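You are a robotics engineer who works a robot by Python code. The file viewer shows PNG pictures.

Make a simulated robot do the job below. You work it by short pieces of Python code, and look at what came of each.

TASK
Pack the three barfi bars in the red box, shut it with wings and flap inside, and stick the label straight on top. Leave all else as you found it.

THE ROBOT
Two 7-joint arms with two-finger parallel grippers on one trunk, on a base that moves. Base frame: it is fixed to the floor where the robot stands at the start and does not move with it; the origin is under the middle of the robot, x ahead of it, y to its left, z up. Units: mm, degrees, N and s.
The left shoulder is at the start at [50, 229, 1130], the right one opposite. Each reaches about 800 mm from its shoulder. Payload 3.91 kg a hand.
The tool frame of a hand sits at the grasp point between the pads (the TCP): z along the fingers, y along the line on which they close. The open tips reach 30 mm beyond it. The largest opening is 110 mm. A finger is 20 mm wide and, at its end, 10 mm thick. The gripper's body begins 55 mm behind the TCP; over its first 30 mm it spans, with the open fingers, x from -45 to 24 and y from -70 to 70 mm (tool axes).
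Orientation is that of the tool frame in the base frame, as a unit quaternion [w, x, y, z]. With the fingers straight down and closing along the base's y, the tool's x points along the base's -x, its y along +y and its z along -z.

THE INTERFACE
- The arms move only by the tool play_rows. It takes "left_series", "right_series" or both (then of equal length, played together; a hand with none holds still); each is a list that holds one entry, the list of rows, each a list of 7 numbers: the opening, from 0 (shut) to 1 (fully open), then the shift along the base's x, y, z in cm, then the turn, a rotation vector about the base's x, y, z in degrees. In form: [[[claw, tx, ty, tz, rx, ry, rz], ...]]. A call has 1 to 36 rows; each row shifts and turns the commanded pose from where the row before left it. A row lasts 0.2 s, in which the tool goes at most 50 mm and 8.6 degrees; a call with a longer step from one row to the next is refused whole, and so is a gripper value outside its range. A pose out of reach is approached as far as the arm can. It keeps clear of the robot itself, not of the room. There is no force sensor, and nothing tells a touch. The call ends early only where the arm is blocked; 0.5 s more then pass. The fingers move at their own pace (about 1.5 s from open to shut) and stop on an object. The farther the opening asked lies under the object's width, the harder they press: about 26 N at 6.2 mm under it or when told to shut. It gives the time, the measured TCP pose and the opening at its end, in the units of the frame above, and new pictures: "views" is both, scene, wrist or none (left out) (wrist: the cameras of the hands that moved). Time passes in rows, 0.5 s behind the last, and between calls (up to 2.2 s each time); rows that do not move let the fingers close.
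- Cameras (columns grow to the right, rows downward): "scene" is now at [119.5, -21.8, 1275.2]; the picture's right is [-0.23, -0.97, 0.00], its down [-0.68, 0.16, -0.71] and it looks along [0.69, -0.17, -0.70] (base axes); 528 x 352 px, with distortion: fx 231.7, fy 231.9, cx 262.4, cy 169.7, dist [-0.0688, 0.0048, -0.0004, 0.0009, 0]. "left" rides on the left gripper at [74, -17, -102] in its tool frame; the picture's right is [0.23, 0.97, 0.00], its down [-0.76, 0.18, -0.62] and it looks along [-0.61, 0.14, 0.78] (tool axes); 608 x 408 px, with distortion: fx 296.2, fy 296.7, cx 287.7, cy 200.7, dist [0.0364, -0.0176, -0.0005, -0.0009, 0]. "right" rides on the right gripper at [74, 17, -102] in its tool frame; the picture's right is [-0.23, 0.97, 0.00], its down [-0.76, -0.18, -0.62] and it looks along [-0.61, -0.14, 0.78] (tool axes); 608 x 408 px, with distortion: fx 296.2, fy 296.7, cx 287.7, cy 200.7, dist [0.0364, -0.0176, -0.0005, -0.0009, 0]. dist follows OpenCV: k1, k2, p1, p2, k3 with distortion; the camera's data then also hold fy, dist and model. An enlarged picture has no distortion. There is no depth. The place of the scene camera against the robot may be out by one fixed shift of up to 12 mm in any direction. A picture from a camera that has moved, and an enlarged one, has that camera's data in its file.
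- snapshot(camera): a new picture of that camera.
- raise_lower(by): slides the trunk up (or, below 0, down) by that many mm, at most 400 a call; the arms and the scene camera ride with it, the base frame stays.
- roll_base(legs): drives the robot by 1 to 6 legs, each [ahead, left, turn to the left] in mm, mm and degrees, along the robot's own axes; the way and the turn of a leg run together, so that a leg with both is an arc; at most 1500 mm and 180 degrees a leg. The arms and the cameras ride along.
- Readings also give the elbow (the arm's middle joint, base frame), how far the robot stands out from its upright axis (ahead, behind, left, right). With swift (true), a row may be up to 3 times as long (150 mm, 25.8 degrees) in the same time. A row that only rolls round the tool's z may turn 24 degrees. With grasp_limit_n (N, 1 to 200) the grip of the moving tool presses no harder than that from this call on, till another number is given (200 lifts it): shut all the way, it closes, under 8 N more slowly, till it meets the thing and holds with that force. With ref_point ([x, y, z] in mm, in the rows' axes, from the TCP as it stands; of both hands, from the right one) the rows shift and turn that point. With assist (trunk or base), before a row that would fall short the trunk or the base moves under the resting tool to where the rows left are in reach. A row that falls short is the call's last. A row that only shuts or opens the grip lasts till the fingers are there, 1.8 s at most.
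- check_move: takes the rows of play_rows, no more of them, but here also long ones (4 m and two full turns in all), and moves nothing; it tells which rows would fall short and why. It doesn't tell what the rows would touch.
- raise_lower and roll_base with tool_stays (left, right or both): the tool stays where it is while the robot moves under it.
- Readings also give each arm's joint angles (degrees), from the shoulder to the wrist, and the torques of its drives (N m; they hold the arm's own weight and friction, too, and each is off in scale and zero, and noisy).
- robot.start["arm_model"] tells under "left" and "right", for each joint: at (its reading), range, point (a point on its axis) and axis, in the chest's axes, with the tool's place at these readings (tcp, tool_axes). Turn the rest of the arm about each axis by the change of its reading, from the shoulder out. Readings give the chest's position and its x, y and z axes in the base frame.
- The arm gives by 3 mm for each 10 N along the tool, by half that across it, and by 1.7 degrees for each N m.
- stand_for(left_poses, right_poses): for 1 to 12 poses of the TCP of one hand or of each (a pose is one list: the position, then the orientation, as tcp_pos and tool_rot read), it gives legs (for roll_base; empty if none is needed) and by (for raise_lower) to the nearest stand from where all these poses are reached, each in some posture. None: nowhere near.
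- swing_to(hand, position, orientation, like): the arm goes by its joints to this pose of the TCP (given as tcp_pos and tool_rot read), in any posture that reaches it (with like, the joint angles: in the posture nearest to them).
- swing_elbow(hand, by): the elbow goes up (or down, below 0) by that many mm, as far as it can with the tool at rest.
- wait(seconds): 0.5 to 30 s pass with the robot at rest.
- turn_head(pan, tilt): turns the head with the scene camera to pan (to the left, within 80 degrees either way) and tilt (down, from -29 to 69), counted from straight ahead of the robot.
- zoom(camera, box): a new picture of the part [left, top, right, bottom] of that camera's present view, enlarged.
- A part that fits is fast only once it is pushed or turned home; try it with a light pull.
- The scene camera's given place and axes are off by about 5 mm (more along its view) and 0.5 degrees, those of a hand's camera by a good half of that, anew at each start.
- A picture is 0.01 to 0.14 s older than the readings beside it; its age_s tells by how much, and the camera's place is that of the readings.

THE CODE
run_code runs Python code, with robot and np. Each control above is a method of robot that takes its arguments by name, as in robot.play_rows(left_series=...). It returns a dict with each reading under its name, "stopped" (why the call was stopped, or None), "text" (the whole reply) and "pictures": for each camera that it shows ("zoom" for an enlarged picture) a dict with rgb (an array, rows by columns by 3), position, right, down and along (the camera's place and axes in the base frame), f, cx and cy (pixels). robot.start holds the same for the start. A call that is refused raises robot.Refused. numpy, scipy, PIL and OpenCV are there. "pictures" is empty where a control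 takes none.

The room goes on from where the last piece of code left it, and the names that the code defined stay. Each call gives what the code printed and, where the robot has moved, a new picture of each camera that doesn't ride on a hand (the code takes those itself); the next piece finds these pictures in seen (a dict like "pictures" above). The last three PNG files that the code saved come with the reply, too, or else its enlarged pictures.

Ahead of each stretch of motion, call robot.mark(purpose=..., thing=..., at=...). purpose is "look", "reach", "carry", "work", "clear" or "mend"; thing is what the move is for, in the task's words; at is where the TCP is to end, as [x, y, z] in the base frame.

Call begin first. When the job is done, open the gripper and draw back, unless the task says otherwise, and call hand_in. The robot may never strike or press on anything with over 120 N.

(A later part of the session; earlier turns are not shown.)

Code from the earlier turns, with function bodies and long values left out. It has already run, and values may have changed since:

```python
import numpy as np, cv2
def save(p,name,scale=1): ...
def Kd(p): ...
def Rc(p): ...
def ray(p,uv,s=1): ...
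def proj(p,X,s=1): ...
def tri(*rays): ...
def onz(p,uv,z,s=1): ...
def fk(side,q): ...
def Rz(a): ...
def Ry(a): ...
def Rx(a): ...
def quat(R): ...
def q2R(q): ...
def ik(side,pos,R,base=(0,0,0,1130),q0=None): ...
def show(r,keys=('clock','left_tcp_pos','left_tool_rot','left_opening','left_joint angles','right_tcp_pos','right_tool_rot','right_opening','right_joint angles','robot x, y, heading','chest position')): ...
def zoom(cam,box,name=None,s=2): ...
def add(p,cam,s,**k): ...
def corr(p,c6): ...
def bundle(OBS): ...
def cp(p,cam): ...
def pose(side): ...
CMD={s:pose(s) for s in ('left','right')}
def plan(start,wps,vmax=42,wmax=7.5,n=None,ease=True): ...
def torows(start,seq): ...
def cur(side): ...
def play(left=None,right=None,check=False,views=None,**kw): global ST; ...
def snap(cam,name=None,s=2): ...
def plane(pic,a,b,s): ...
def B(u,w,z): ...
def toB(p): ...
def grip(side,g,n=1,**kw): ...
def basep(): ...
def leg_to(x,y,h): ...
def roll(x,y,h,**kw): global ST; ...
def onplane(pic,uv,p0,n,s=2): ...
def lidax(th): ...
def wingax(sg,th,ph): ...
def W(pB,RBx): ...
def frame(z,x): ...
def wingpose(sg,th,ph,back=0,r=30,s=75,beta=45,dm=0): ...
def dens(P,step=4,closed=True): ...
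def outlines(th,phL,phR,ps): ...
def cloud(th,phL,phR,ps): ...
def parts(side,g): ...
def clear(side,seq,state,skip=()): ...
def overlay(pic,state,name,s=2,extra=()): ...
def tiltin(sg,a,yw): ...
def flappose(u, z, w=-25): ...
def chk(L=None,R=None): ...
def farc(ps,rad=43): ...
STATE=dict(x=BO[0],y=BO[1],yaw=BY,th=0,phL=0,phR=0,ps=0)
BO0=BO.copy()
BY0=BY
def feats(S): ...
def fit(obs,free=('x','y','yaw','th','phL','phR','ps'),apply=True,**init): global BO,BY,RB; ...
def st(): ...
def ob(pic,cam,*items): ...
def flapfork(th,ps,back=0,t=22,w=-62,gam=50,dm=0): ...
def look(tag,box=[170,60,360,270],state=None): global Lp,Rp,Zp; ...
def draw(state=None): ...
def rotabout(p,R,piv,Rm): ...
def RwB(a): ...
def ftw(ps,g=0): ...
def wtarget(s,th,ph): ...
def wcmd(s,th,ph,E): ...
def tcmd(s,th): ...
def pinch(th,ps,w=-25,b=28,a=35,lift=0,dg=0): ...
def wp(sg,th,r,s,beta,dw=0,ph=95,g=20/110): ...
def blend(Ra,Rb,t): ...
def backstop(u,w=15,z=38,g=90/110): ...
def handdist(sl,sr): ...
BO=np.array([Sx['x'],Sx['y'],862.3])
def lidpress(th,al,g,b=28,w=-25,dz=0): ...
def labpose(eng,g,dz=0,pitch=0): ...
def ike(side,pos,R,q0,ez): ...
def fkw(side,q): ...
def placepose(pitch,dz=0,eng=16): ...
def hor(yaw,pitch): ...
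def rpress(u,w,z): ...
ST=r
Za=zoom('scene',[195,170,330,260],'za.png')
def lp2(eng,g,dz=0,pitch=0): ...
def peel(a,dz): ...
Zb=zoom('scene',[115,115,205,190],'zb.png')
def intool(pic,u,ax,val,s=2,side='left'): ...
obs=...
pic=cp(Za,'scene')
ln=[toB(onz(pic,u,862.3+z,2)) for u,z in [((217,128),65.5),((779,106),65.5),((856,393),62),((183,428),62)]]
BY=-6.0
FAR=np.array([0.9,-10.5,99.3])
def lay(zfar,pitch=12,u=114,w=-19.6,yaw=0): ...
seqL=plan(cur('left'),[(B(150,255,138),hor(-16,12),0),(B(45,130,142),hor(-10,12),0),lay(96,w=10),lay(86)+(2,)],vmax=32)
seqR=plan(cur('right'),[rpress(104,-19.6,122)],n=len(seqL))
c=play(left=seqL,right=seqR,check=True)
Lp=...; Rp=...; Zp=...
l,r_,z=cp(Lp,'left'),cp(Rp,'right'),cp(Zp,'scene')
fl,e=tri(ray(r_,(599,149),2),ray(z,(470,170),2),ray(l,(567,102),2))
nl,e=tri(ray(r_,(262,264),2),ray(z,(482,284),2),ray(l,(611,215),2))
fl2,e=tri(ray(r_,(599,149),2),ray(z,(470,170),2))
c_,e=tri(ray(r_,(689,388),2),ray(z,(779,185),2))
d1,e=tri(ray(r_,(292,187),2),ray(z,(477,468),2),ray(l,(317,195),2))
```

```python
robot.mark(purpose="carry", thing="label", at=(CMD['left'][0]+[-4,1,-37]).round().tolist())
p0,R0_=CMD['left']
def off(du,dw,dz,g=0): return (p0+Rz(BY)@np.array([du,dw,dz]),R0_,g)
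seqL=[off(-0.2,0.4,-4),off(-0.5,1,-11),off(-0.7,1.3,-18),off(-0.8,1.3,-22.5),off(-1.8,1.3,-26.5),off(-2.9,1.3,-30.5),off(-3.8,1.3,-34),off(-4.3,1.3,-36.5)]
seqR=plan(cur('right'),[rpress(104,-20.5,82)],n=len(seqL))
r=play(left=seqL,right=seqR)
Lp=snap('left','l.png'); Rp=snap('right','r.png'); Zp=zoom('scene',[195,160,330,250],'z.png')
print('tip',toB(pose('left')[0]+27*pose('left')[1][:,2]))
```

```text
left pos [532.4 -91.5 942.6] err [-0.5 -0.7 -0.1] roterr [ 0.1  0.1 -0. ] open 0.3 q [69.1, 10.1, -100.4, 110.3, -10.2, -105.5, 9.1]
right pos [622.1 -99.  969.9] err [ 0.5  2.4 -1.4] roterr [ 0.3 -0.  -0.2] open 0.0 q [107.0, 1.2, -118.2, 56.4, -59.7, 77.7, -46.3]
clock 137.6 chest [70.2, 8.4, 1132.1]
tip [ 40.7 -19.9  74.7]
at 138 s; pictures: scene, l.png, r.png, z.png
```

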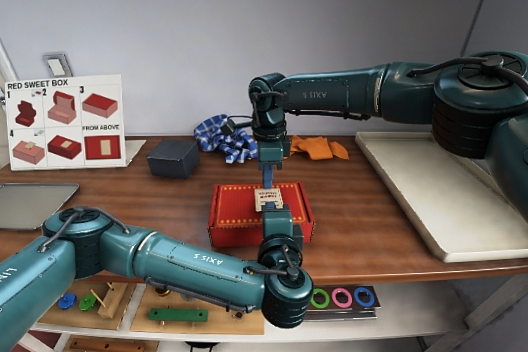

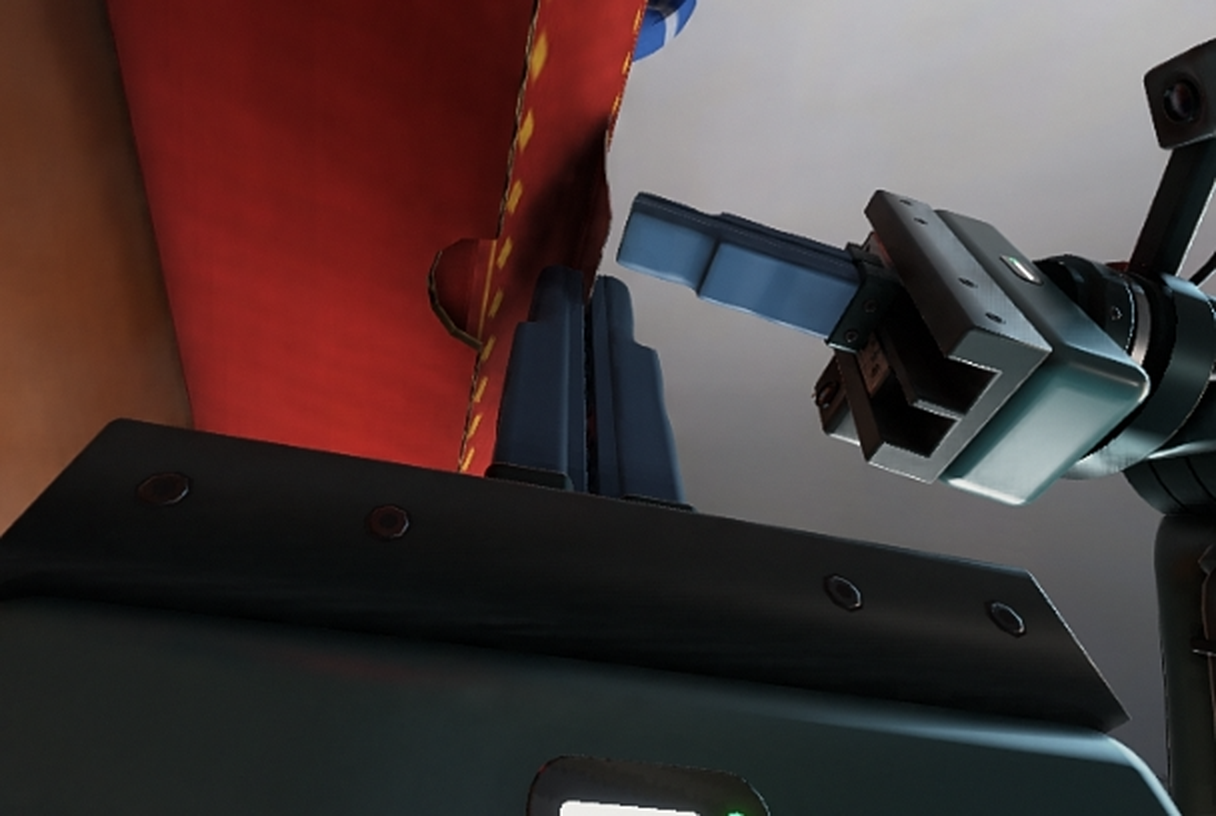

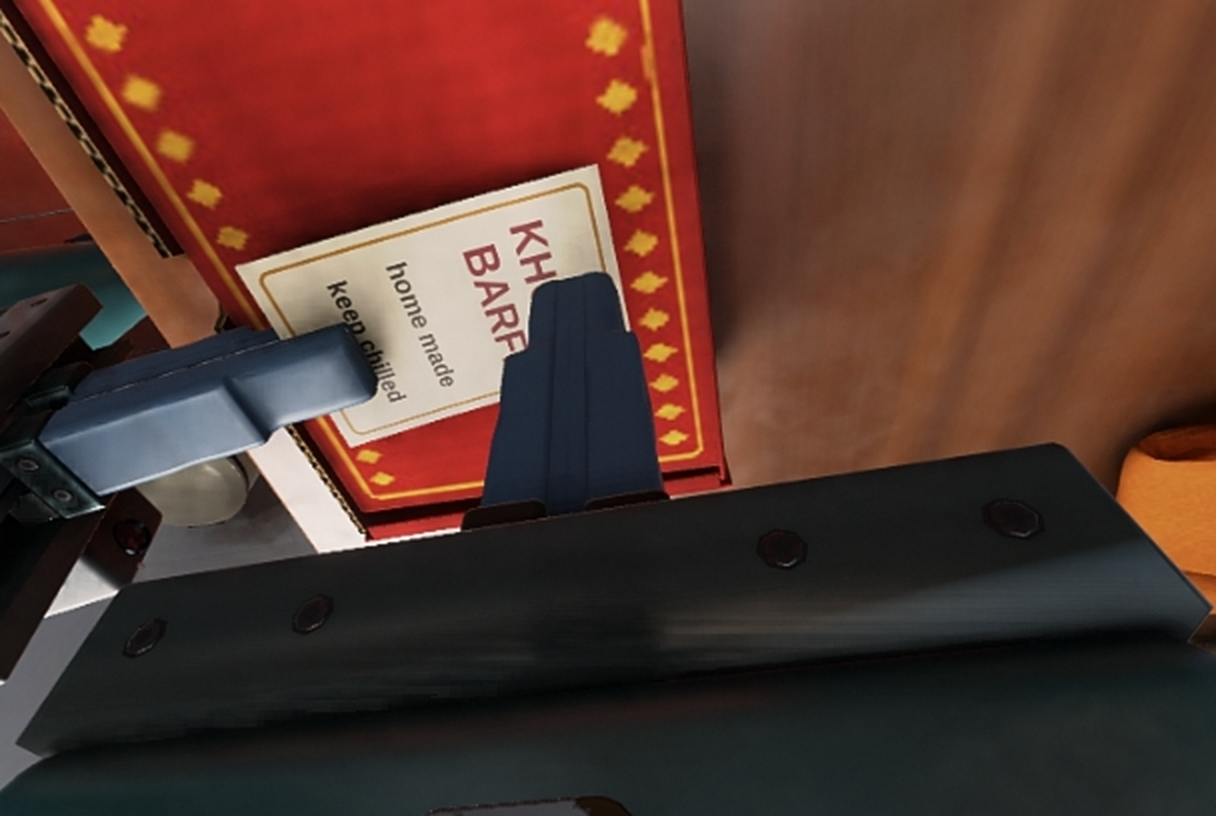

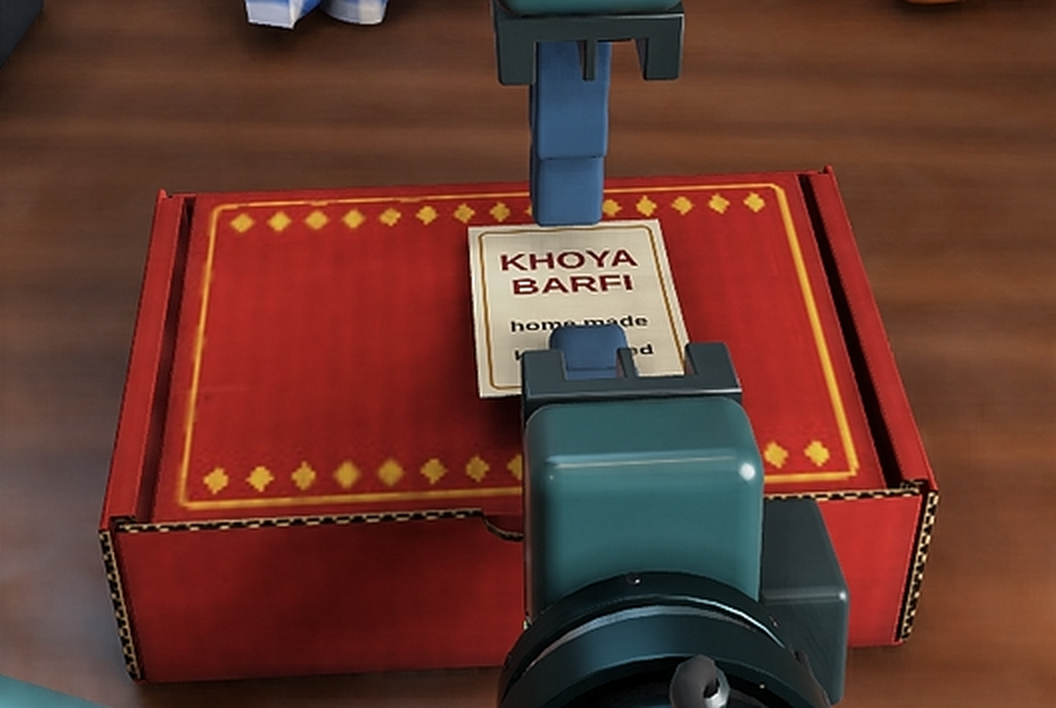

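```python
robot.mark(purpose="work", thing="label", at=rpress(102,-21.5,62)[0].round().tolist())
print(ST['right_joint torques'])
seqR=[rpress(102,-21.5,z) for z in (77,71,67,64.5,63,62,62)]
r=play(right=seqR); print(r['right_joint torques'],toB(pose('right')[0]+27*pose('right')[1][:,2]))
Lp=snap('left','l.png'); Rp=snap('right','r.png'); Zp=zoom('scene',[195,160,330,250],'z.png')
```

```text
[10.12, 1.43, 3.44, -1.53, 0.06, 0.06, -0.12]
right pos [ 618.6 -100.1  956.4] err [-0.9  2.1  5.1] roterr [ 0.4 -0.1 -0.2] open 0.0 q [105.8, 1.7, -118.7, 57.8, -60.6, 75.9, -45.6]
clock 139.0 chest [70.1, 7.2, 1132.7]
[6.74, 2.79, 1.58, -0.67, -0.63, -0.58, -0.17] [101.  -19.3  67.1]
at 139 s; pictures: scene, l.png, r.png, z.png
```

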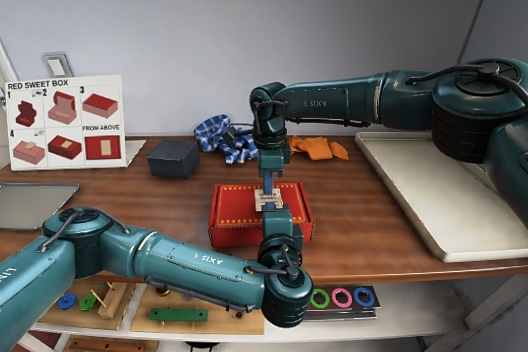

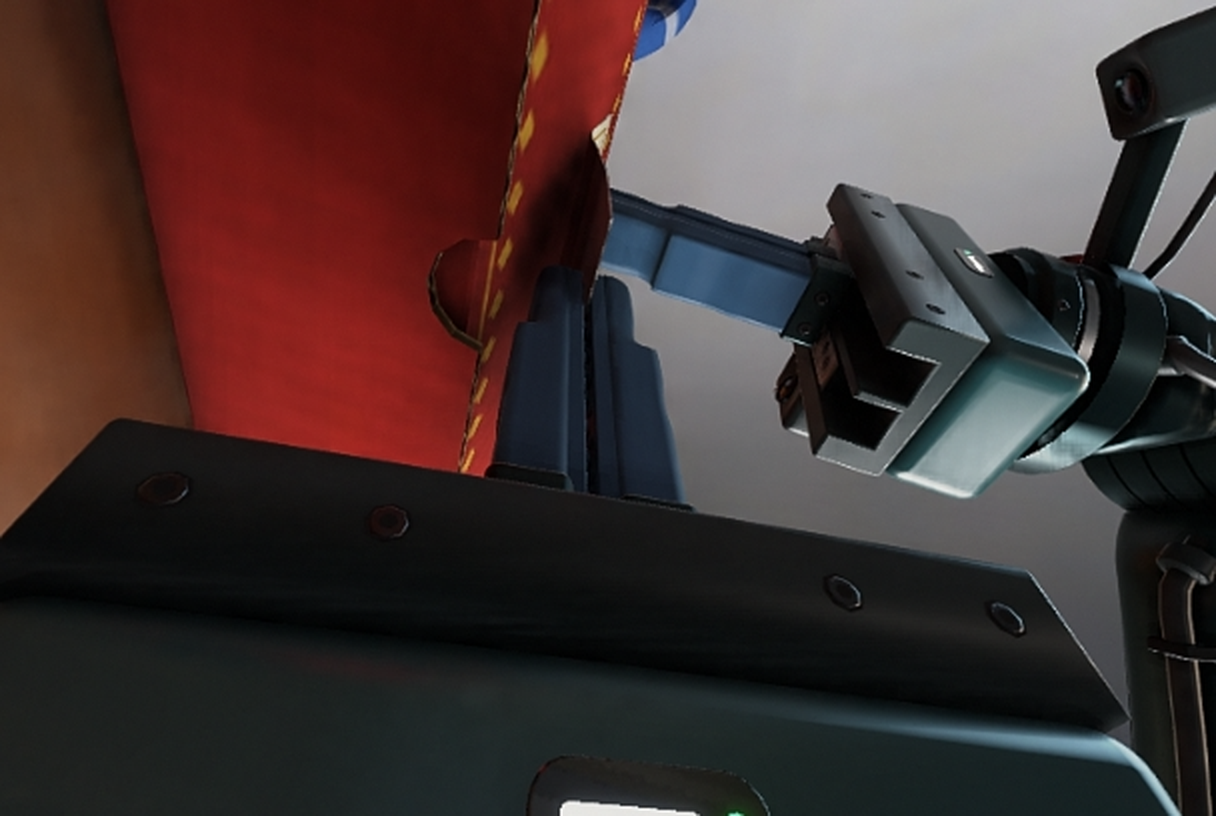

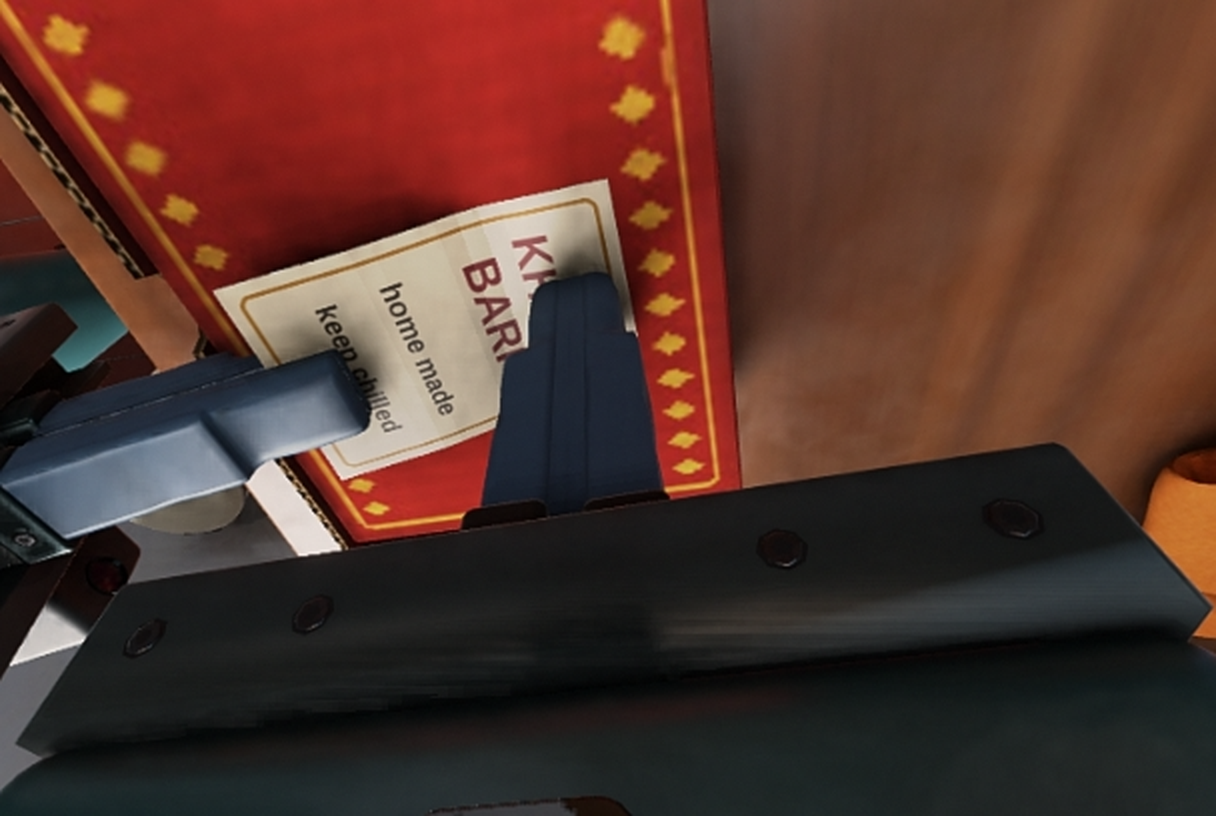

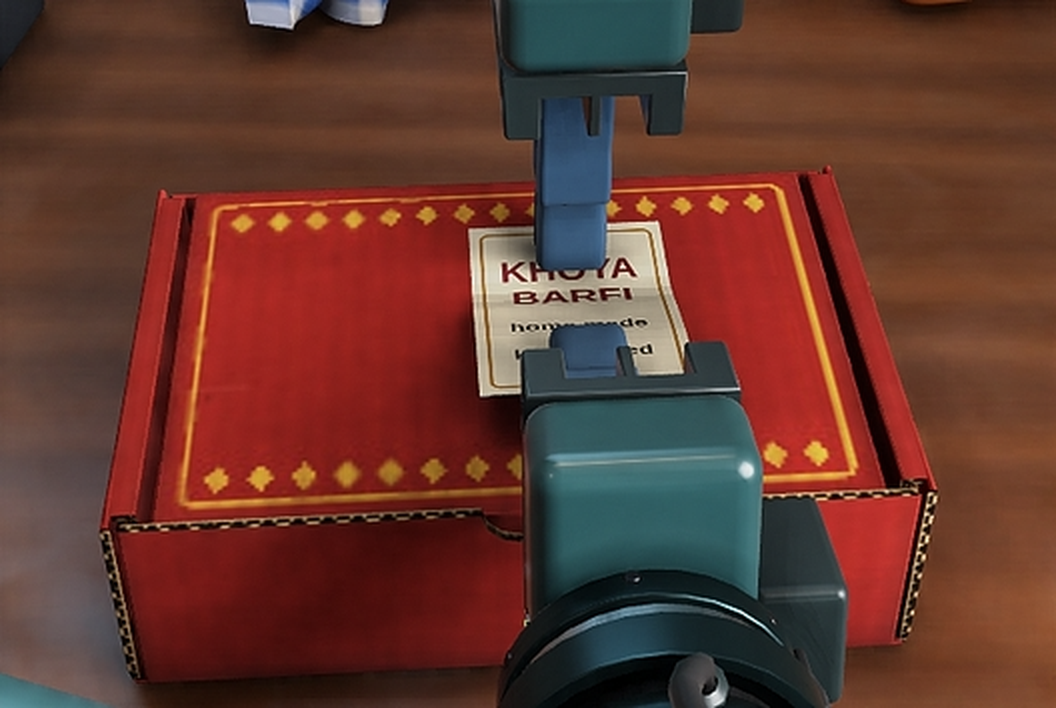

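```python
p0,R0_=CMD['left']
robot.mark(purpose="clear", thing="label", at=B(-10,230,170).round().tolist())
g7=7/110
seqL=[off(0,0,2,g7),off(-1,0,3.3,g7),off(-6,0,4,g7),off(-13,0,5,g7),off(-20,0,6.5,g7),off(-26,2,8,g7)]
c=play(left=seqL,check=True)
r=play(left=seqL)
Lp=snap('left','l.png'); Rp=snap('right','r.png'); Zp=zoom('scene',[195,160,330,250],'z.png')
```

```text
6 rows; every row is in reach
left pos [506.6 -86.2 951.1] err [-0.7 -0.1  0.4] roterr [-0.1 -0.1 -0. ] open 6.5 q [69.6, 9.3, -101.1, 115.1, -10.0, -111.0, 8.9]
clock 141.1 chest [69.5, 7.4, 1130.8]
at 141 s; pictures: scene, l.png, r.png, z.png
```

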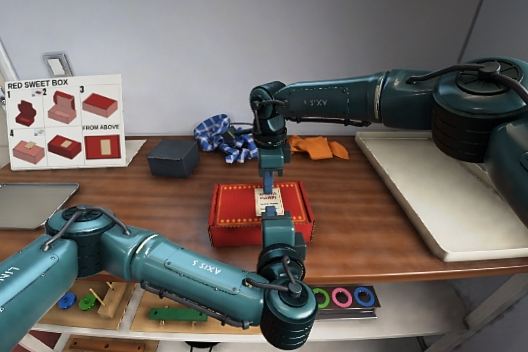

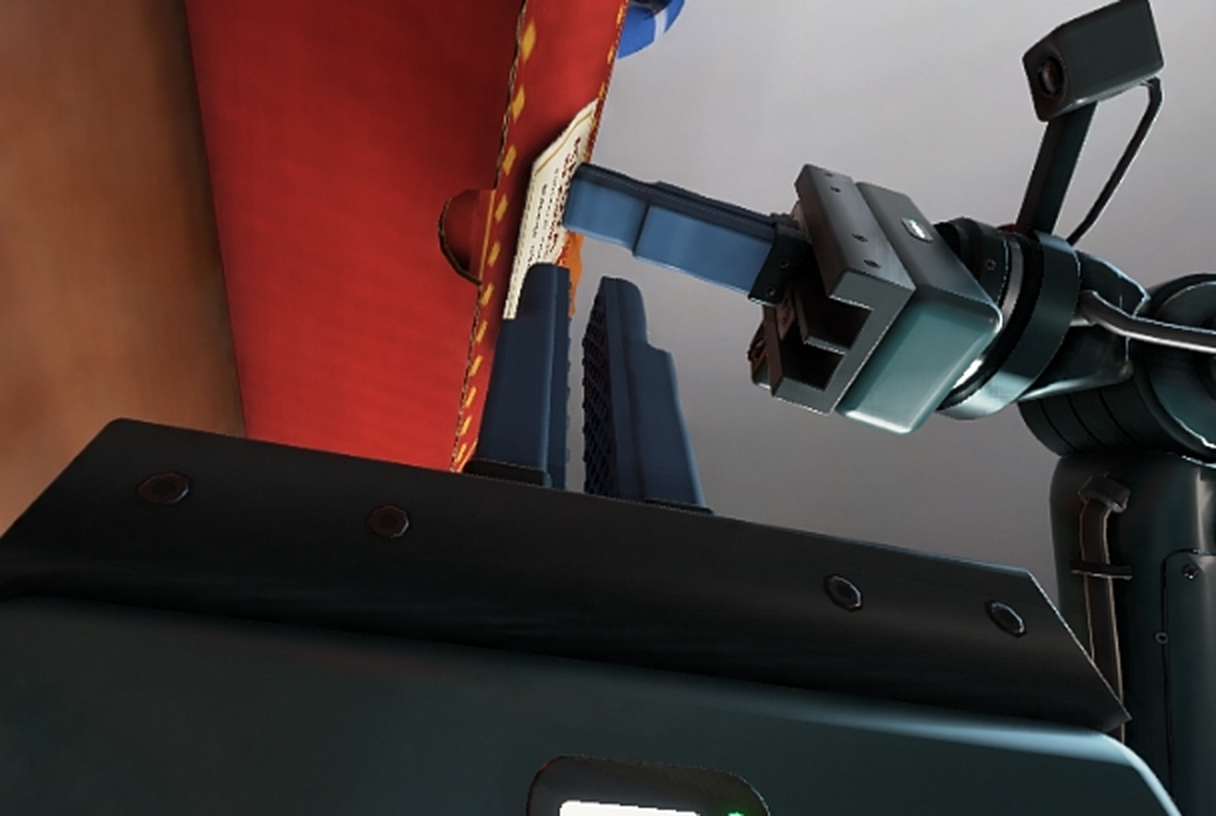

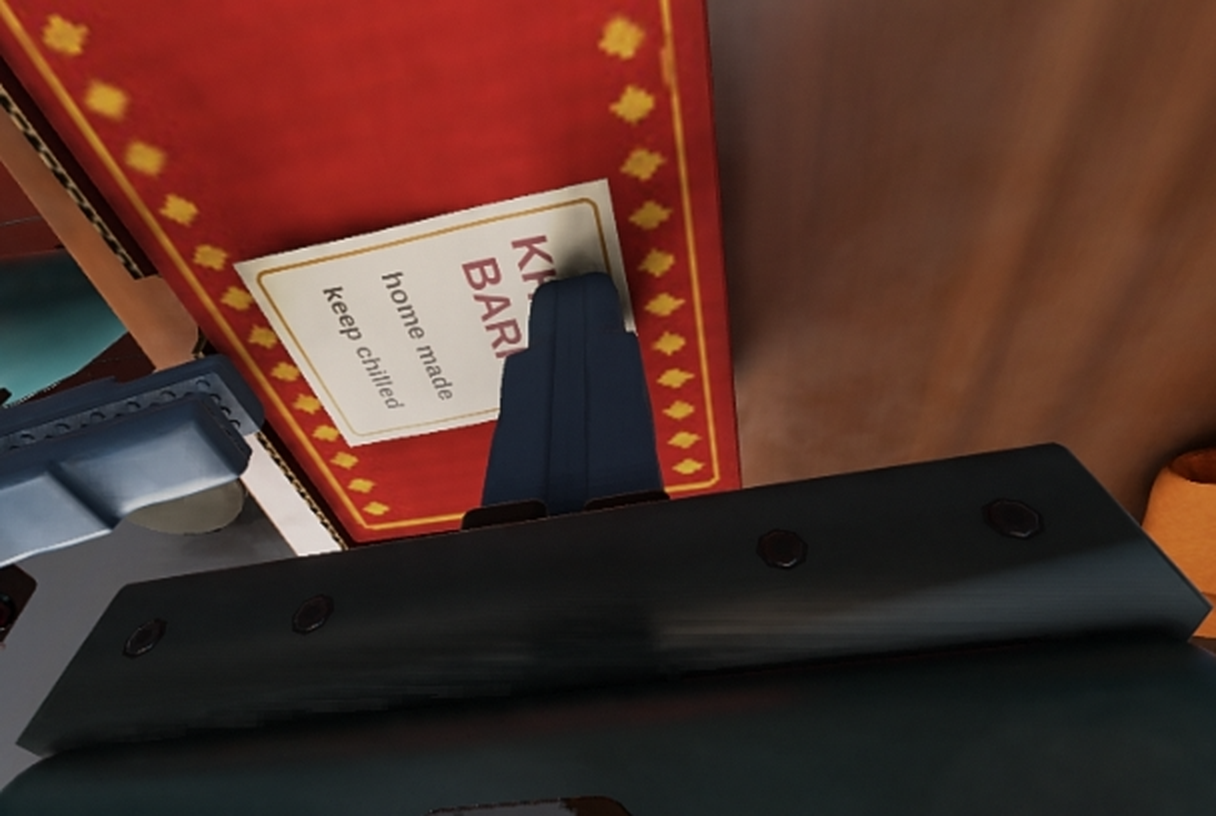

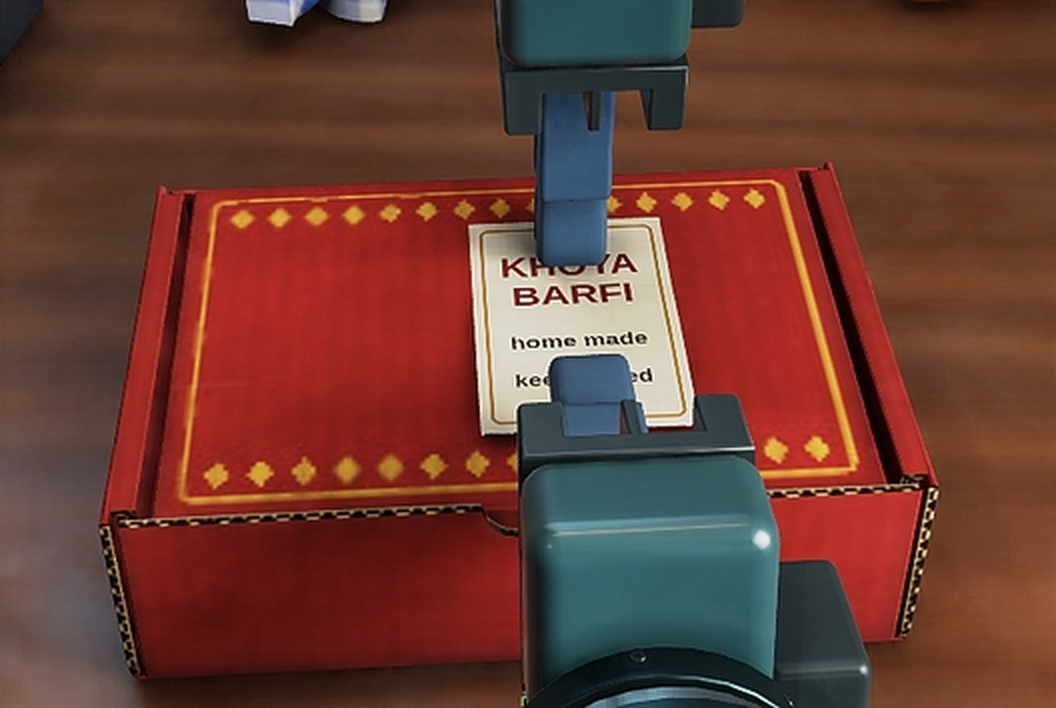

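```python
robot.mark(purpose="work", thing="label", at=rpress(35,-21.5,62)[0].round().tolist())
seqR=[]; up=102
for u,zc in [(80,66.3),(57,65.6),(35,65.0)]:
    seqR+=[rpress(up,-21.5,zc+3),rpress(up-4,-21.5,zc+9),rpress(u+4,-21.5,zc+10),rpress(u,-21.5,zc+6),rpress(u,-21.5,zc+1),rpress(u,-21.5,zc-2.5),rpress(u,-21.5,zc-3.5),rpress(u,-21.5,zc-3.5)]; up=u
p0,R0_=CMD['left']
seqL=plan(cur('left'),[(B(-14,50,108),hor(BY-6,14),0.2),(B(-15,190,140),hor(BY-15,18),0.7),(B(-15,260,170),hor(BY-18,20),1.0)],vmax=28)
seqL+=[seqL[-1]]*(len(seqR)-len(seqL))
handdist(seqL,seqR); clear('left',seqL,(91.5,89,89,88))
c=play(left=seqL,right=seqR,check=True)
if 'every row' in c['text']:
    r=play(left=seqL,right=seqR); print(r['right_joint torques'],toB(pose('right')[0]+27*pose('right')[1][:,2]))
    Rp=snap('right','r.png'); Zp=zoom('scene',[195,160,330,250],'z.png')
```

```text
hands (np.float64(45.0), 2, 'F+', 'body')
left clear<25: {('f', 'lid'): (8.9, 0), ('f', 'wingL'): (20.9, 4), ('f', 'flap'): (11.0, 0), ('f', 'walls'): (7.9, 0)}
24 rows; left hand would fall short: row 7, 8, 9, 10, 11, 12 (row 7: joint 4 at its end (1 is at the shoulder); short by 7.0 mm and 0.0 degrees; the last pose is in reach with the trunk moved by 50.0 mm; with assist the robot looks for a place from which the rows are in reach)
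at 141 s; pictures: scene
```

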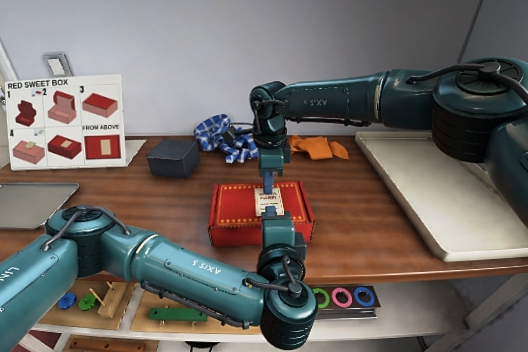

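```python
seqL=plan(cur('left'),[(B(-10,50,106),hor(BY-5,14),0.2),(B(20,170,130),hor(BY-10,17),0.7),(B(80,280,170),hor(BY-10,20),1.0)],vmax=30)
seqL+=[seqL[-1]]*(len(seqR)-len(seqL))
handdist(seqL,seqR); clear('left',seqL,(91.5,89,89,88))
c=play(left=seqL,right=seqR,check=True)
if 'every row' in c['text']:
    r=play(left=seqL,right=seqR); print(r['right_joint torques'],toB(pose('right')[0]+27*pose('right')[1][:,2]))
    Rp=snap('right','r.png'); Zp=zoom('scene',[195,160,330,250],'z.png')
```

```text
hands (np.float64(47.6), 2, 'F+', 'body')
left clear<25: {('f', 'lid'): (8.9, 0), ('f', 'wingL'): (15.0, 4), ('f', 'flap'): (11.0, 0), ('f', 'walls'): (7.9, 0)}
24 rows; every row is in reach
left pos [ 630.4  198.5 1030.5] err [ 1.3 -1.4 -1.8] roterr [-0.  -0.3 -0.2] open 107.6 q [89.0, 76.8, -96.6, 128.3, 17.1, -46.3, -11.2]
right pos [553.2 -93.4 953.1] err [0.4 1.8 2.3] roterr [ 0.4 -0.1 -0.2] open 0.0 q [112.3, 8.5, -120.1, 80.8, -62.1, 69.2, -32.7]
clock 146.0 chest [71.8, 8.5, 1131.3]
[7.63, 1.61, 3.21, -0.8, 0.01, -0.1, -0.15] [ 35.2 -19.5  63.8]
at 146 s; pictures: scene, r.png, z.png
```

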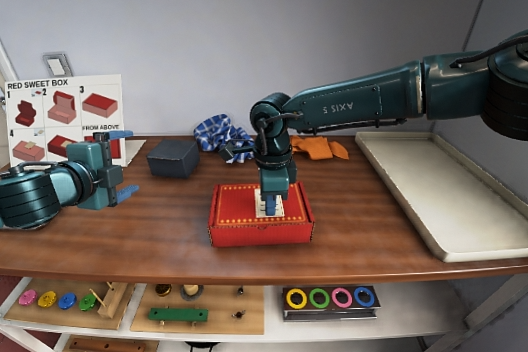

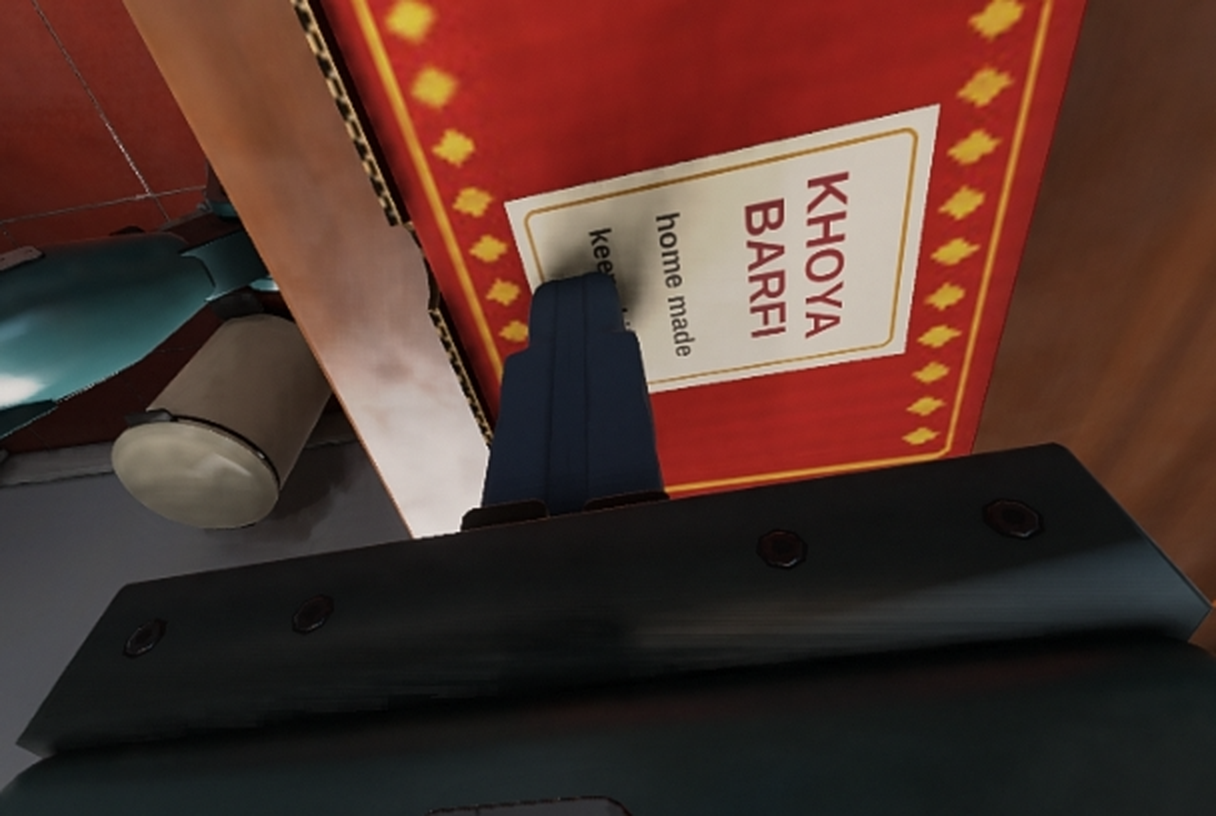

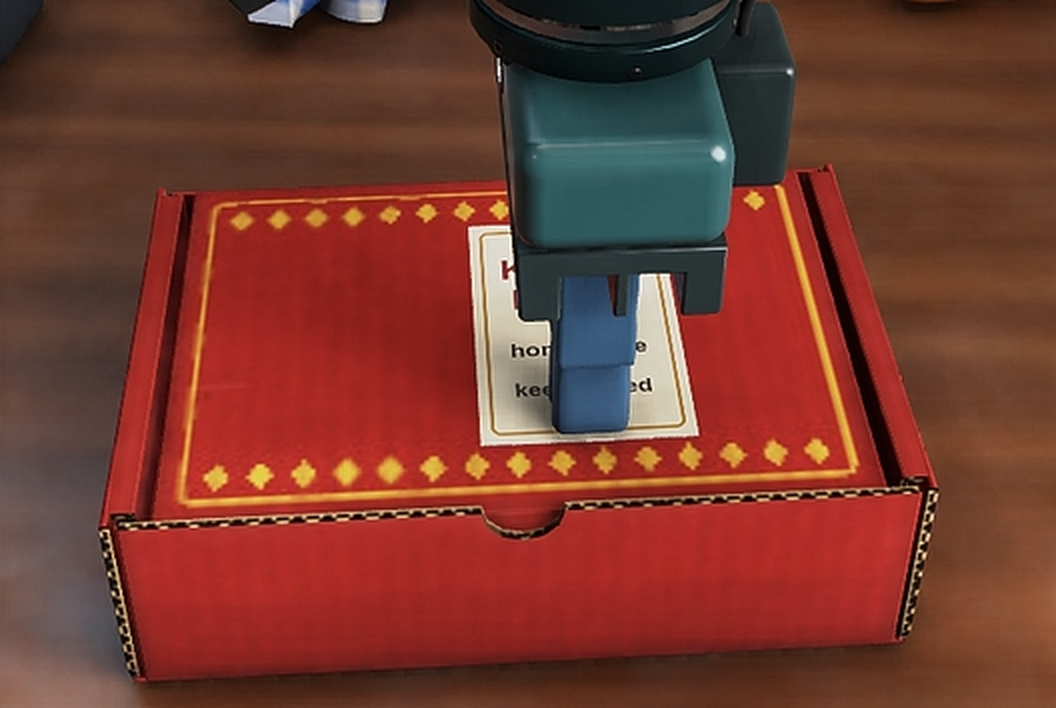

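```python
robot.mark(purpose="clear", thing="red box", at=rpress(10,-210,170)[0].round().tolist())
seqR=plan(cur('right'),[rpress(35,-21.5,80)+(3,),rpress(30,-70,130)[:2]+(0.4,),rpress(10,-210,170)[:2]+(1.0,)],vmax=32)
r=play(right=seqR)
Za=zoom('scene',[195,165,330,255],'za.png'); Zb=zoom('scene',[240,180,300,225],'zb.png'); Lp=snap('left'); Rp=snap('right','r.png')
```

```text
right pos [ 509.4 -277.4 1056.6] err [ 1.1  2.7 -2.7] roterr [0.2 0.3 0.2] open 109.7 q [127.1, 37.9, -121.6, 93.4, -61.5, 82.6, -48.5]
clock 148.4 chest [72.0, 8.3, 1131.8]
at 148 s; pictures: scene, za.png, zb.png, r.png
```

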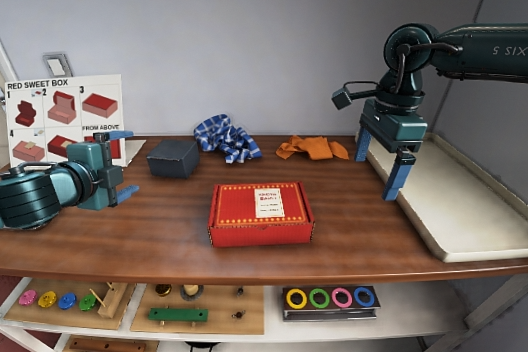

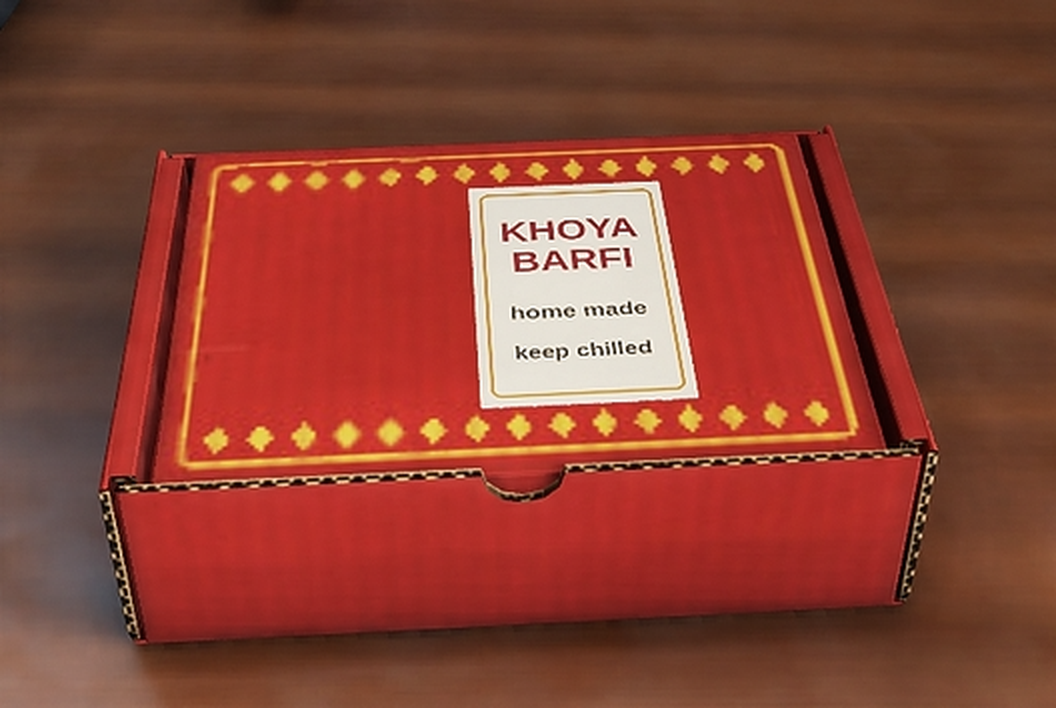

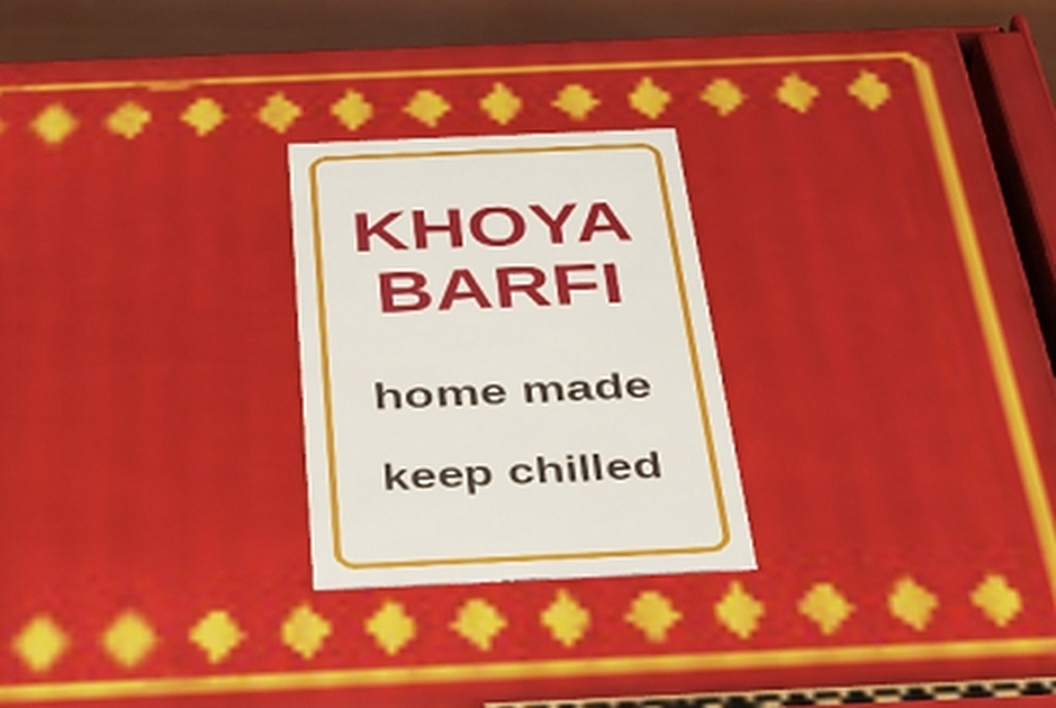

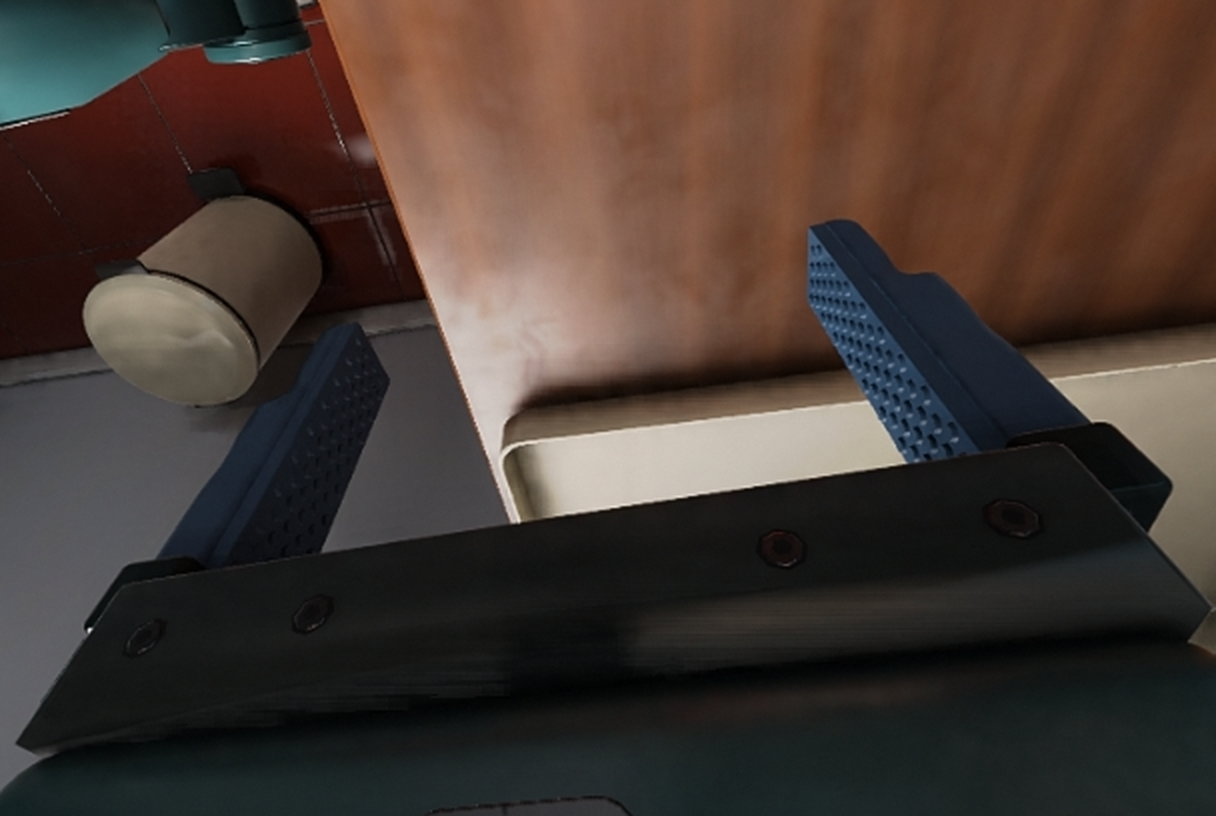

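```python
pic=cp(Za,'scene')
def onlid(u):
    z=63
    for _ in range(3): b=toB(onz(pic,u,862.3+z,2)); z=60.3+b[0]*0.027
    return b
L=np.array([onlid(u) for u in [(468,188),(660,181),(699,397),(481,408)]]); Fm=np.array([onlid(u) for u in [(215,166),(781,146),(857,433),(183,467)]])
def ang(Q): d=Q[0]+Q[1]-Q[2]-Q[3]; return np.degrees(np.arctan2(d[1],d[0]))
print(L,L.mean(0),'label angle',ang(L),'lid frame angle',ang(Fm))
print('box shift',(BO-BO0).round(),BY-BY0)
r=robot.wait(seconds=5)
Zc=zoom('scene',[195,165,330,255],'zc.png')
print(np.abs(Zc['rgb'].astype(float)-Za['rgb']).mean())
```

```text
[[115.2  10.4  63.4]
 [114.8 -50.3  63.4]
 [ 24.3 -50.   61. ]
 [ 24.   10.1  61. ]] [ 69.58 -19.95  62.2 ] label angle 5.601417160530134e-16 lid frame angle 0.0
box shift [ 5. -5.  0.] 3.75
1.58703917708155
at 153 s; pictures: scene, zc.png
```

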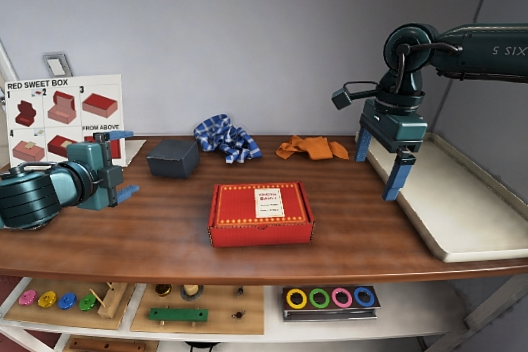

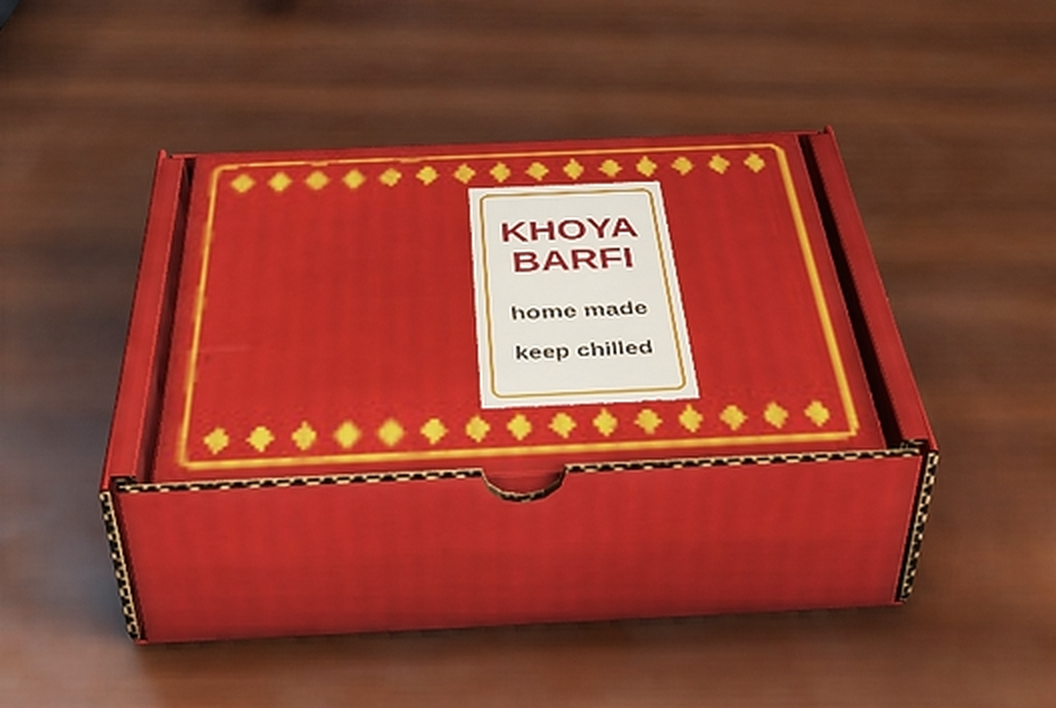

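Request:
hand_in()

```text
Handed in.
```

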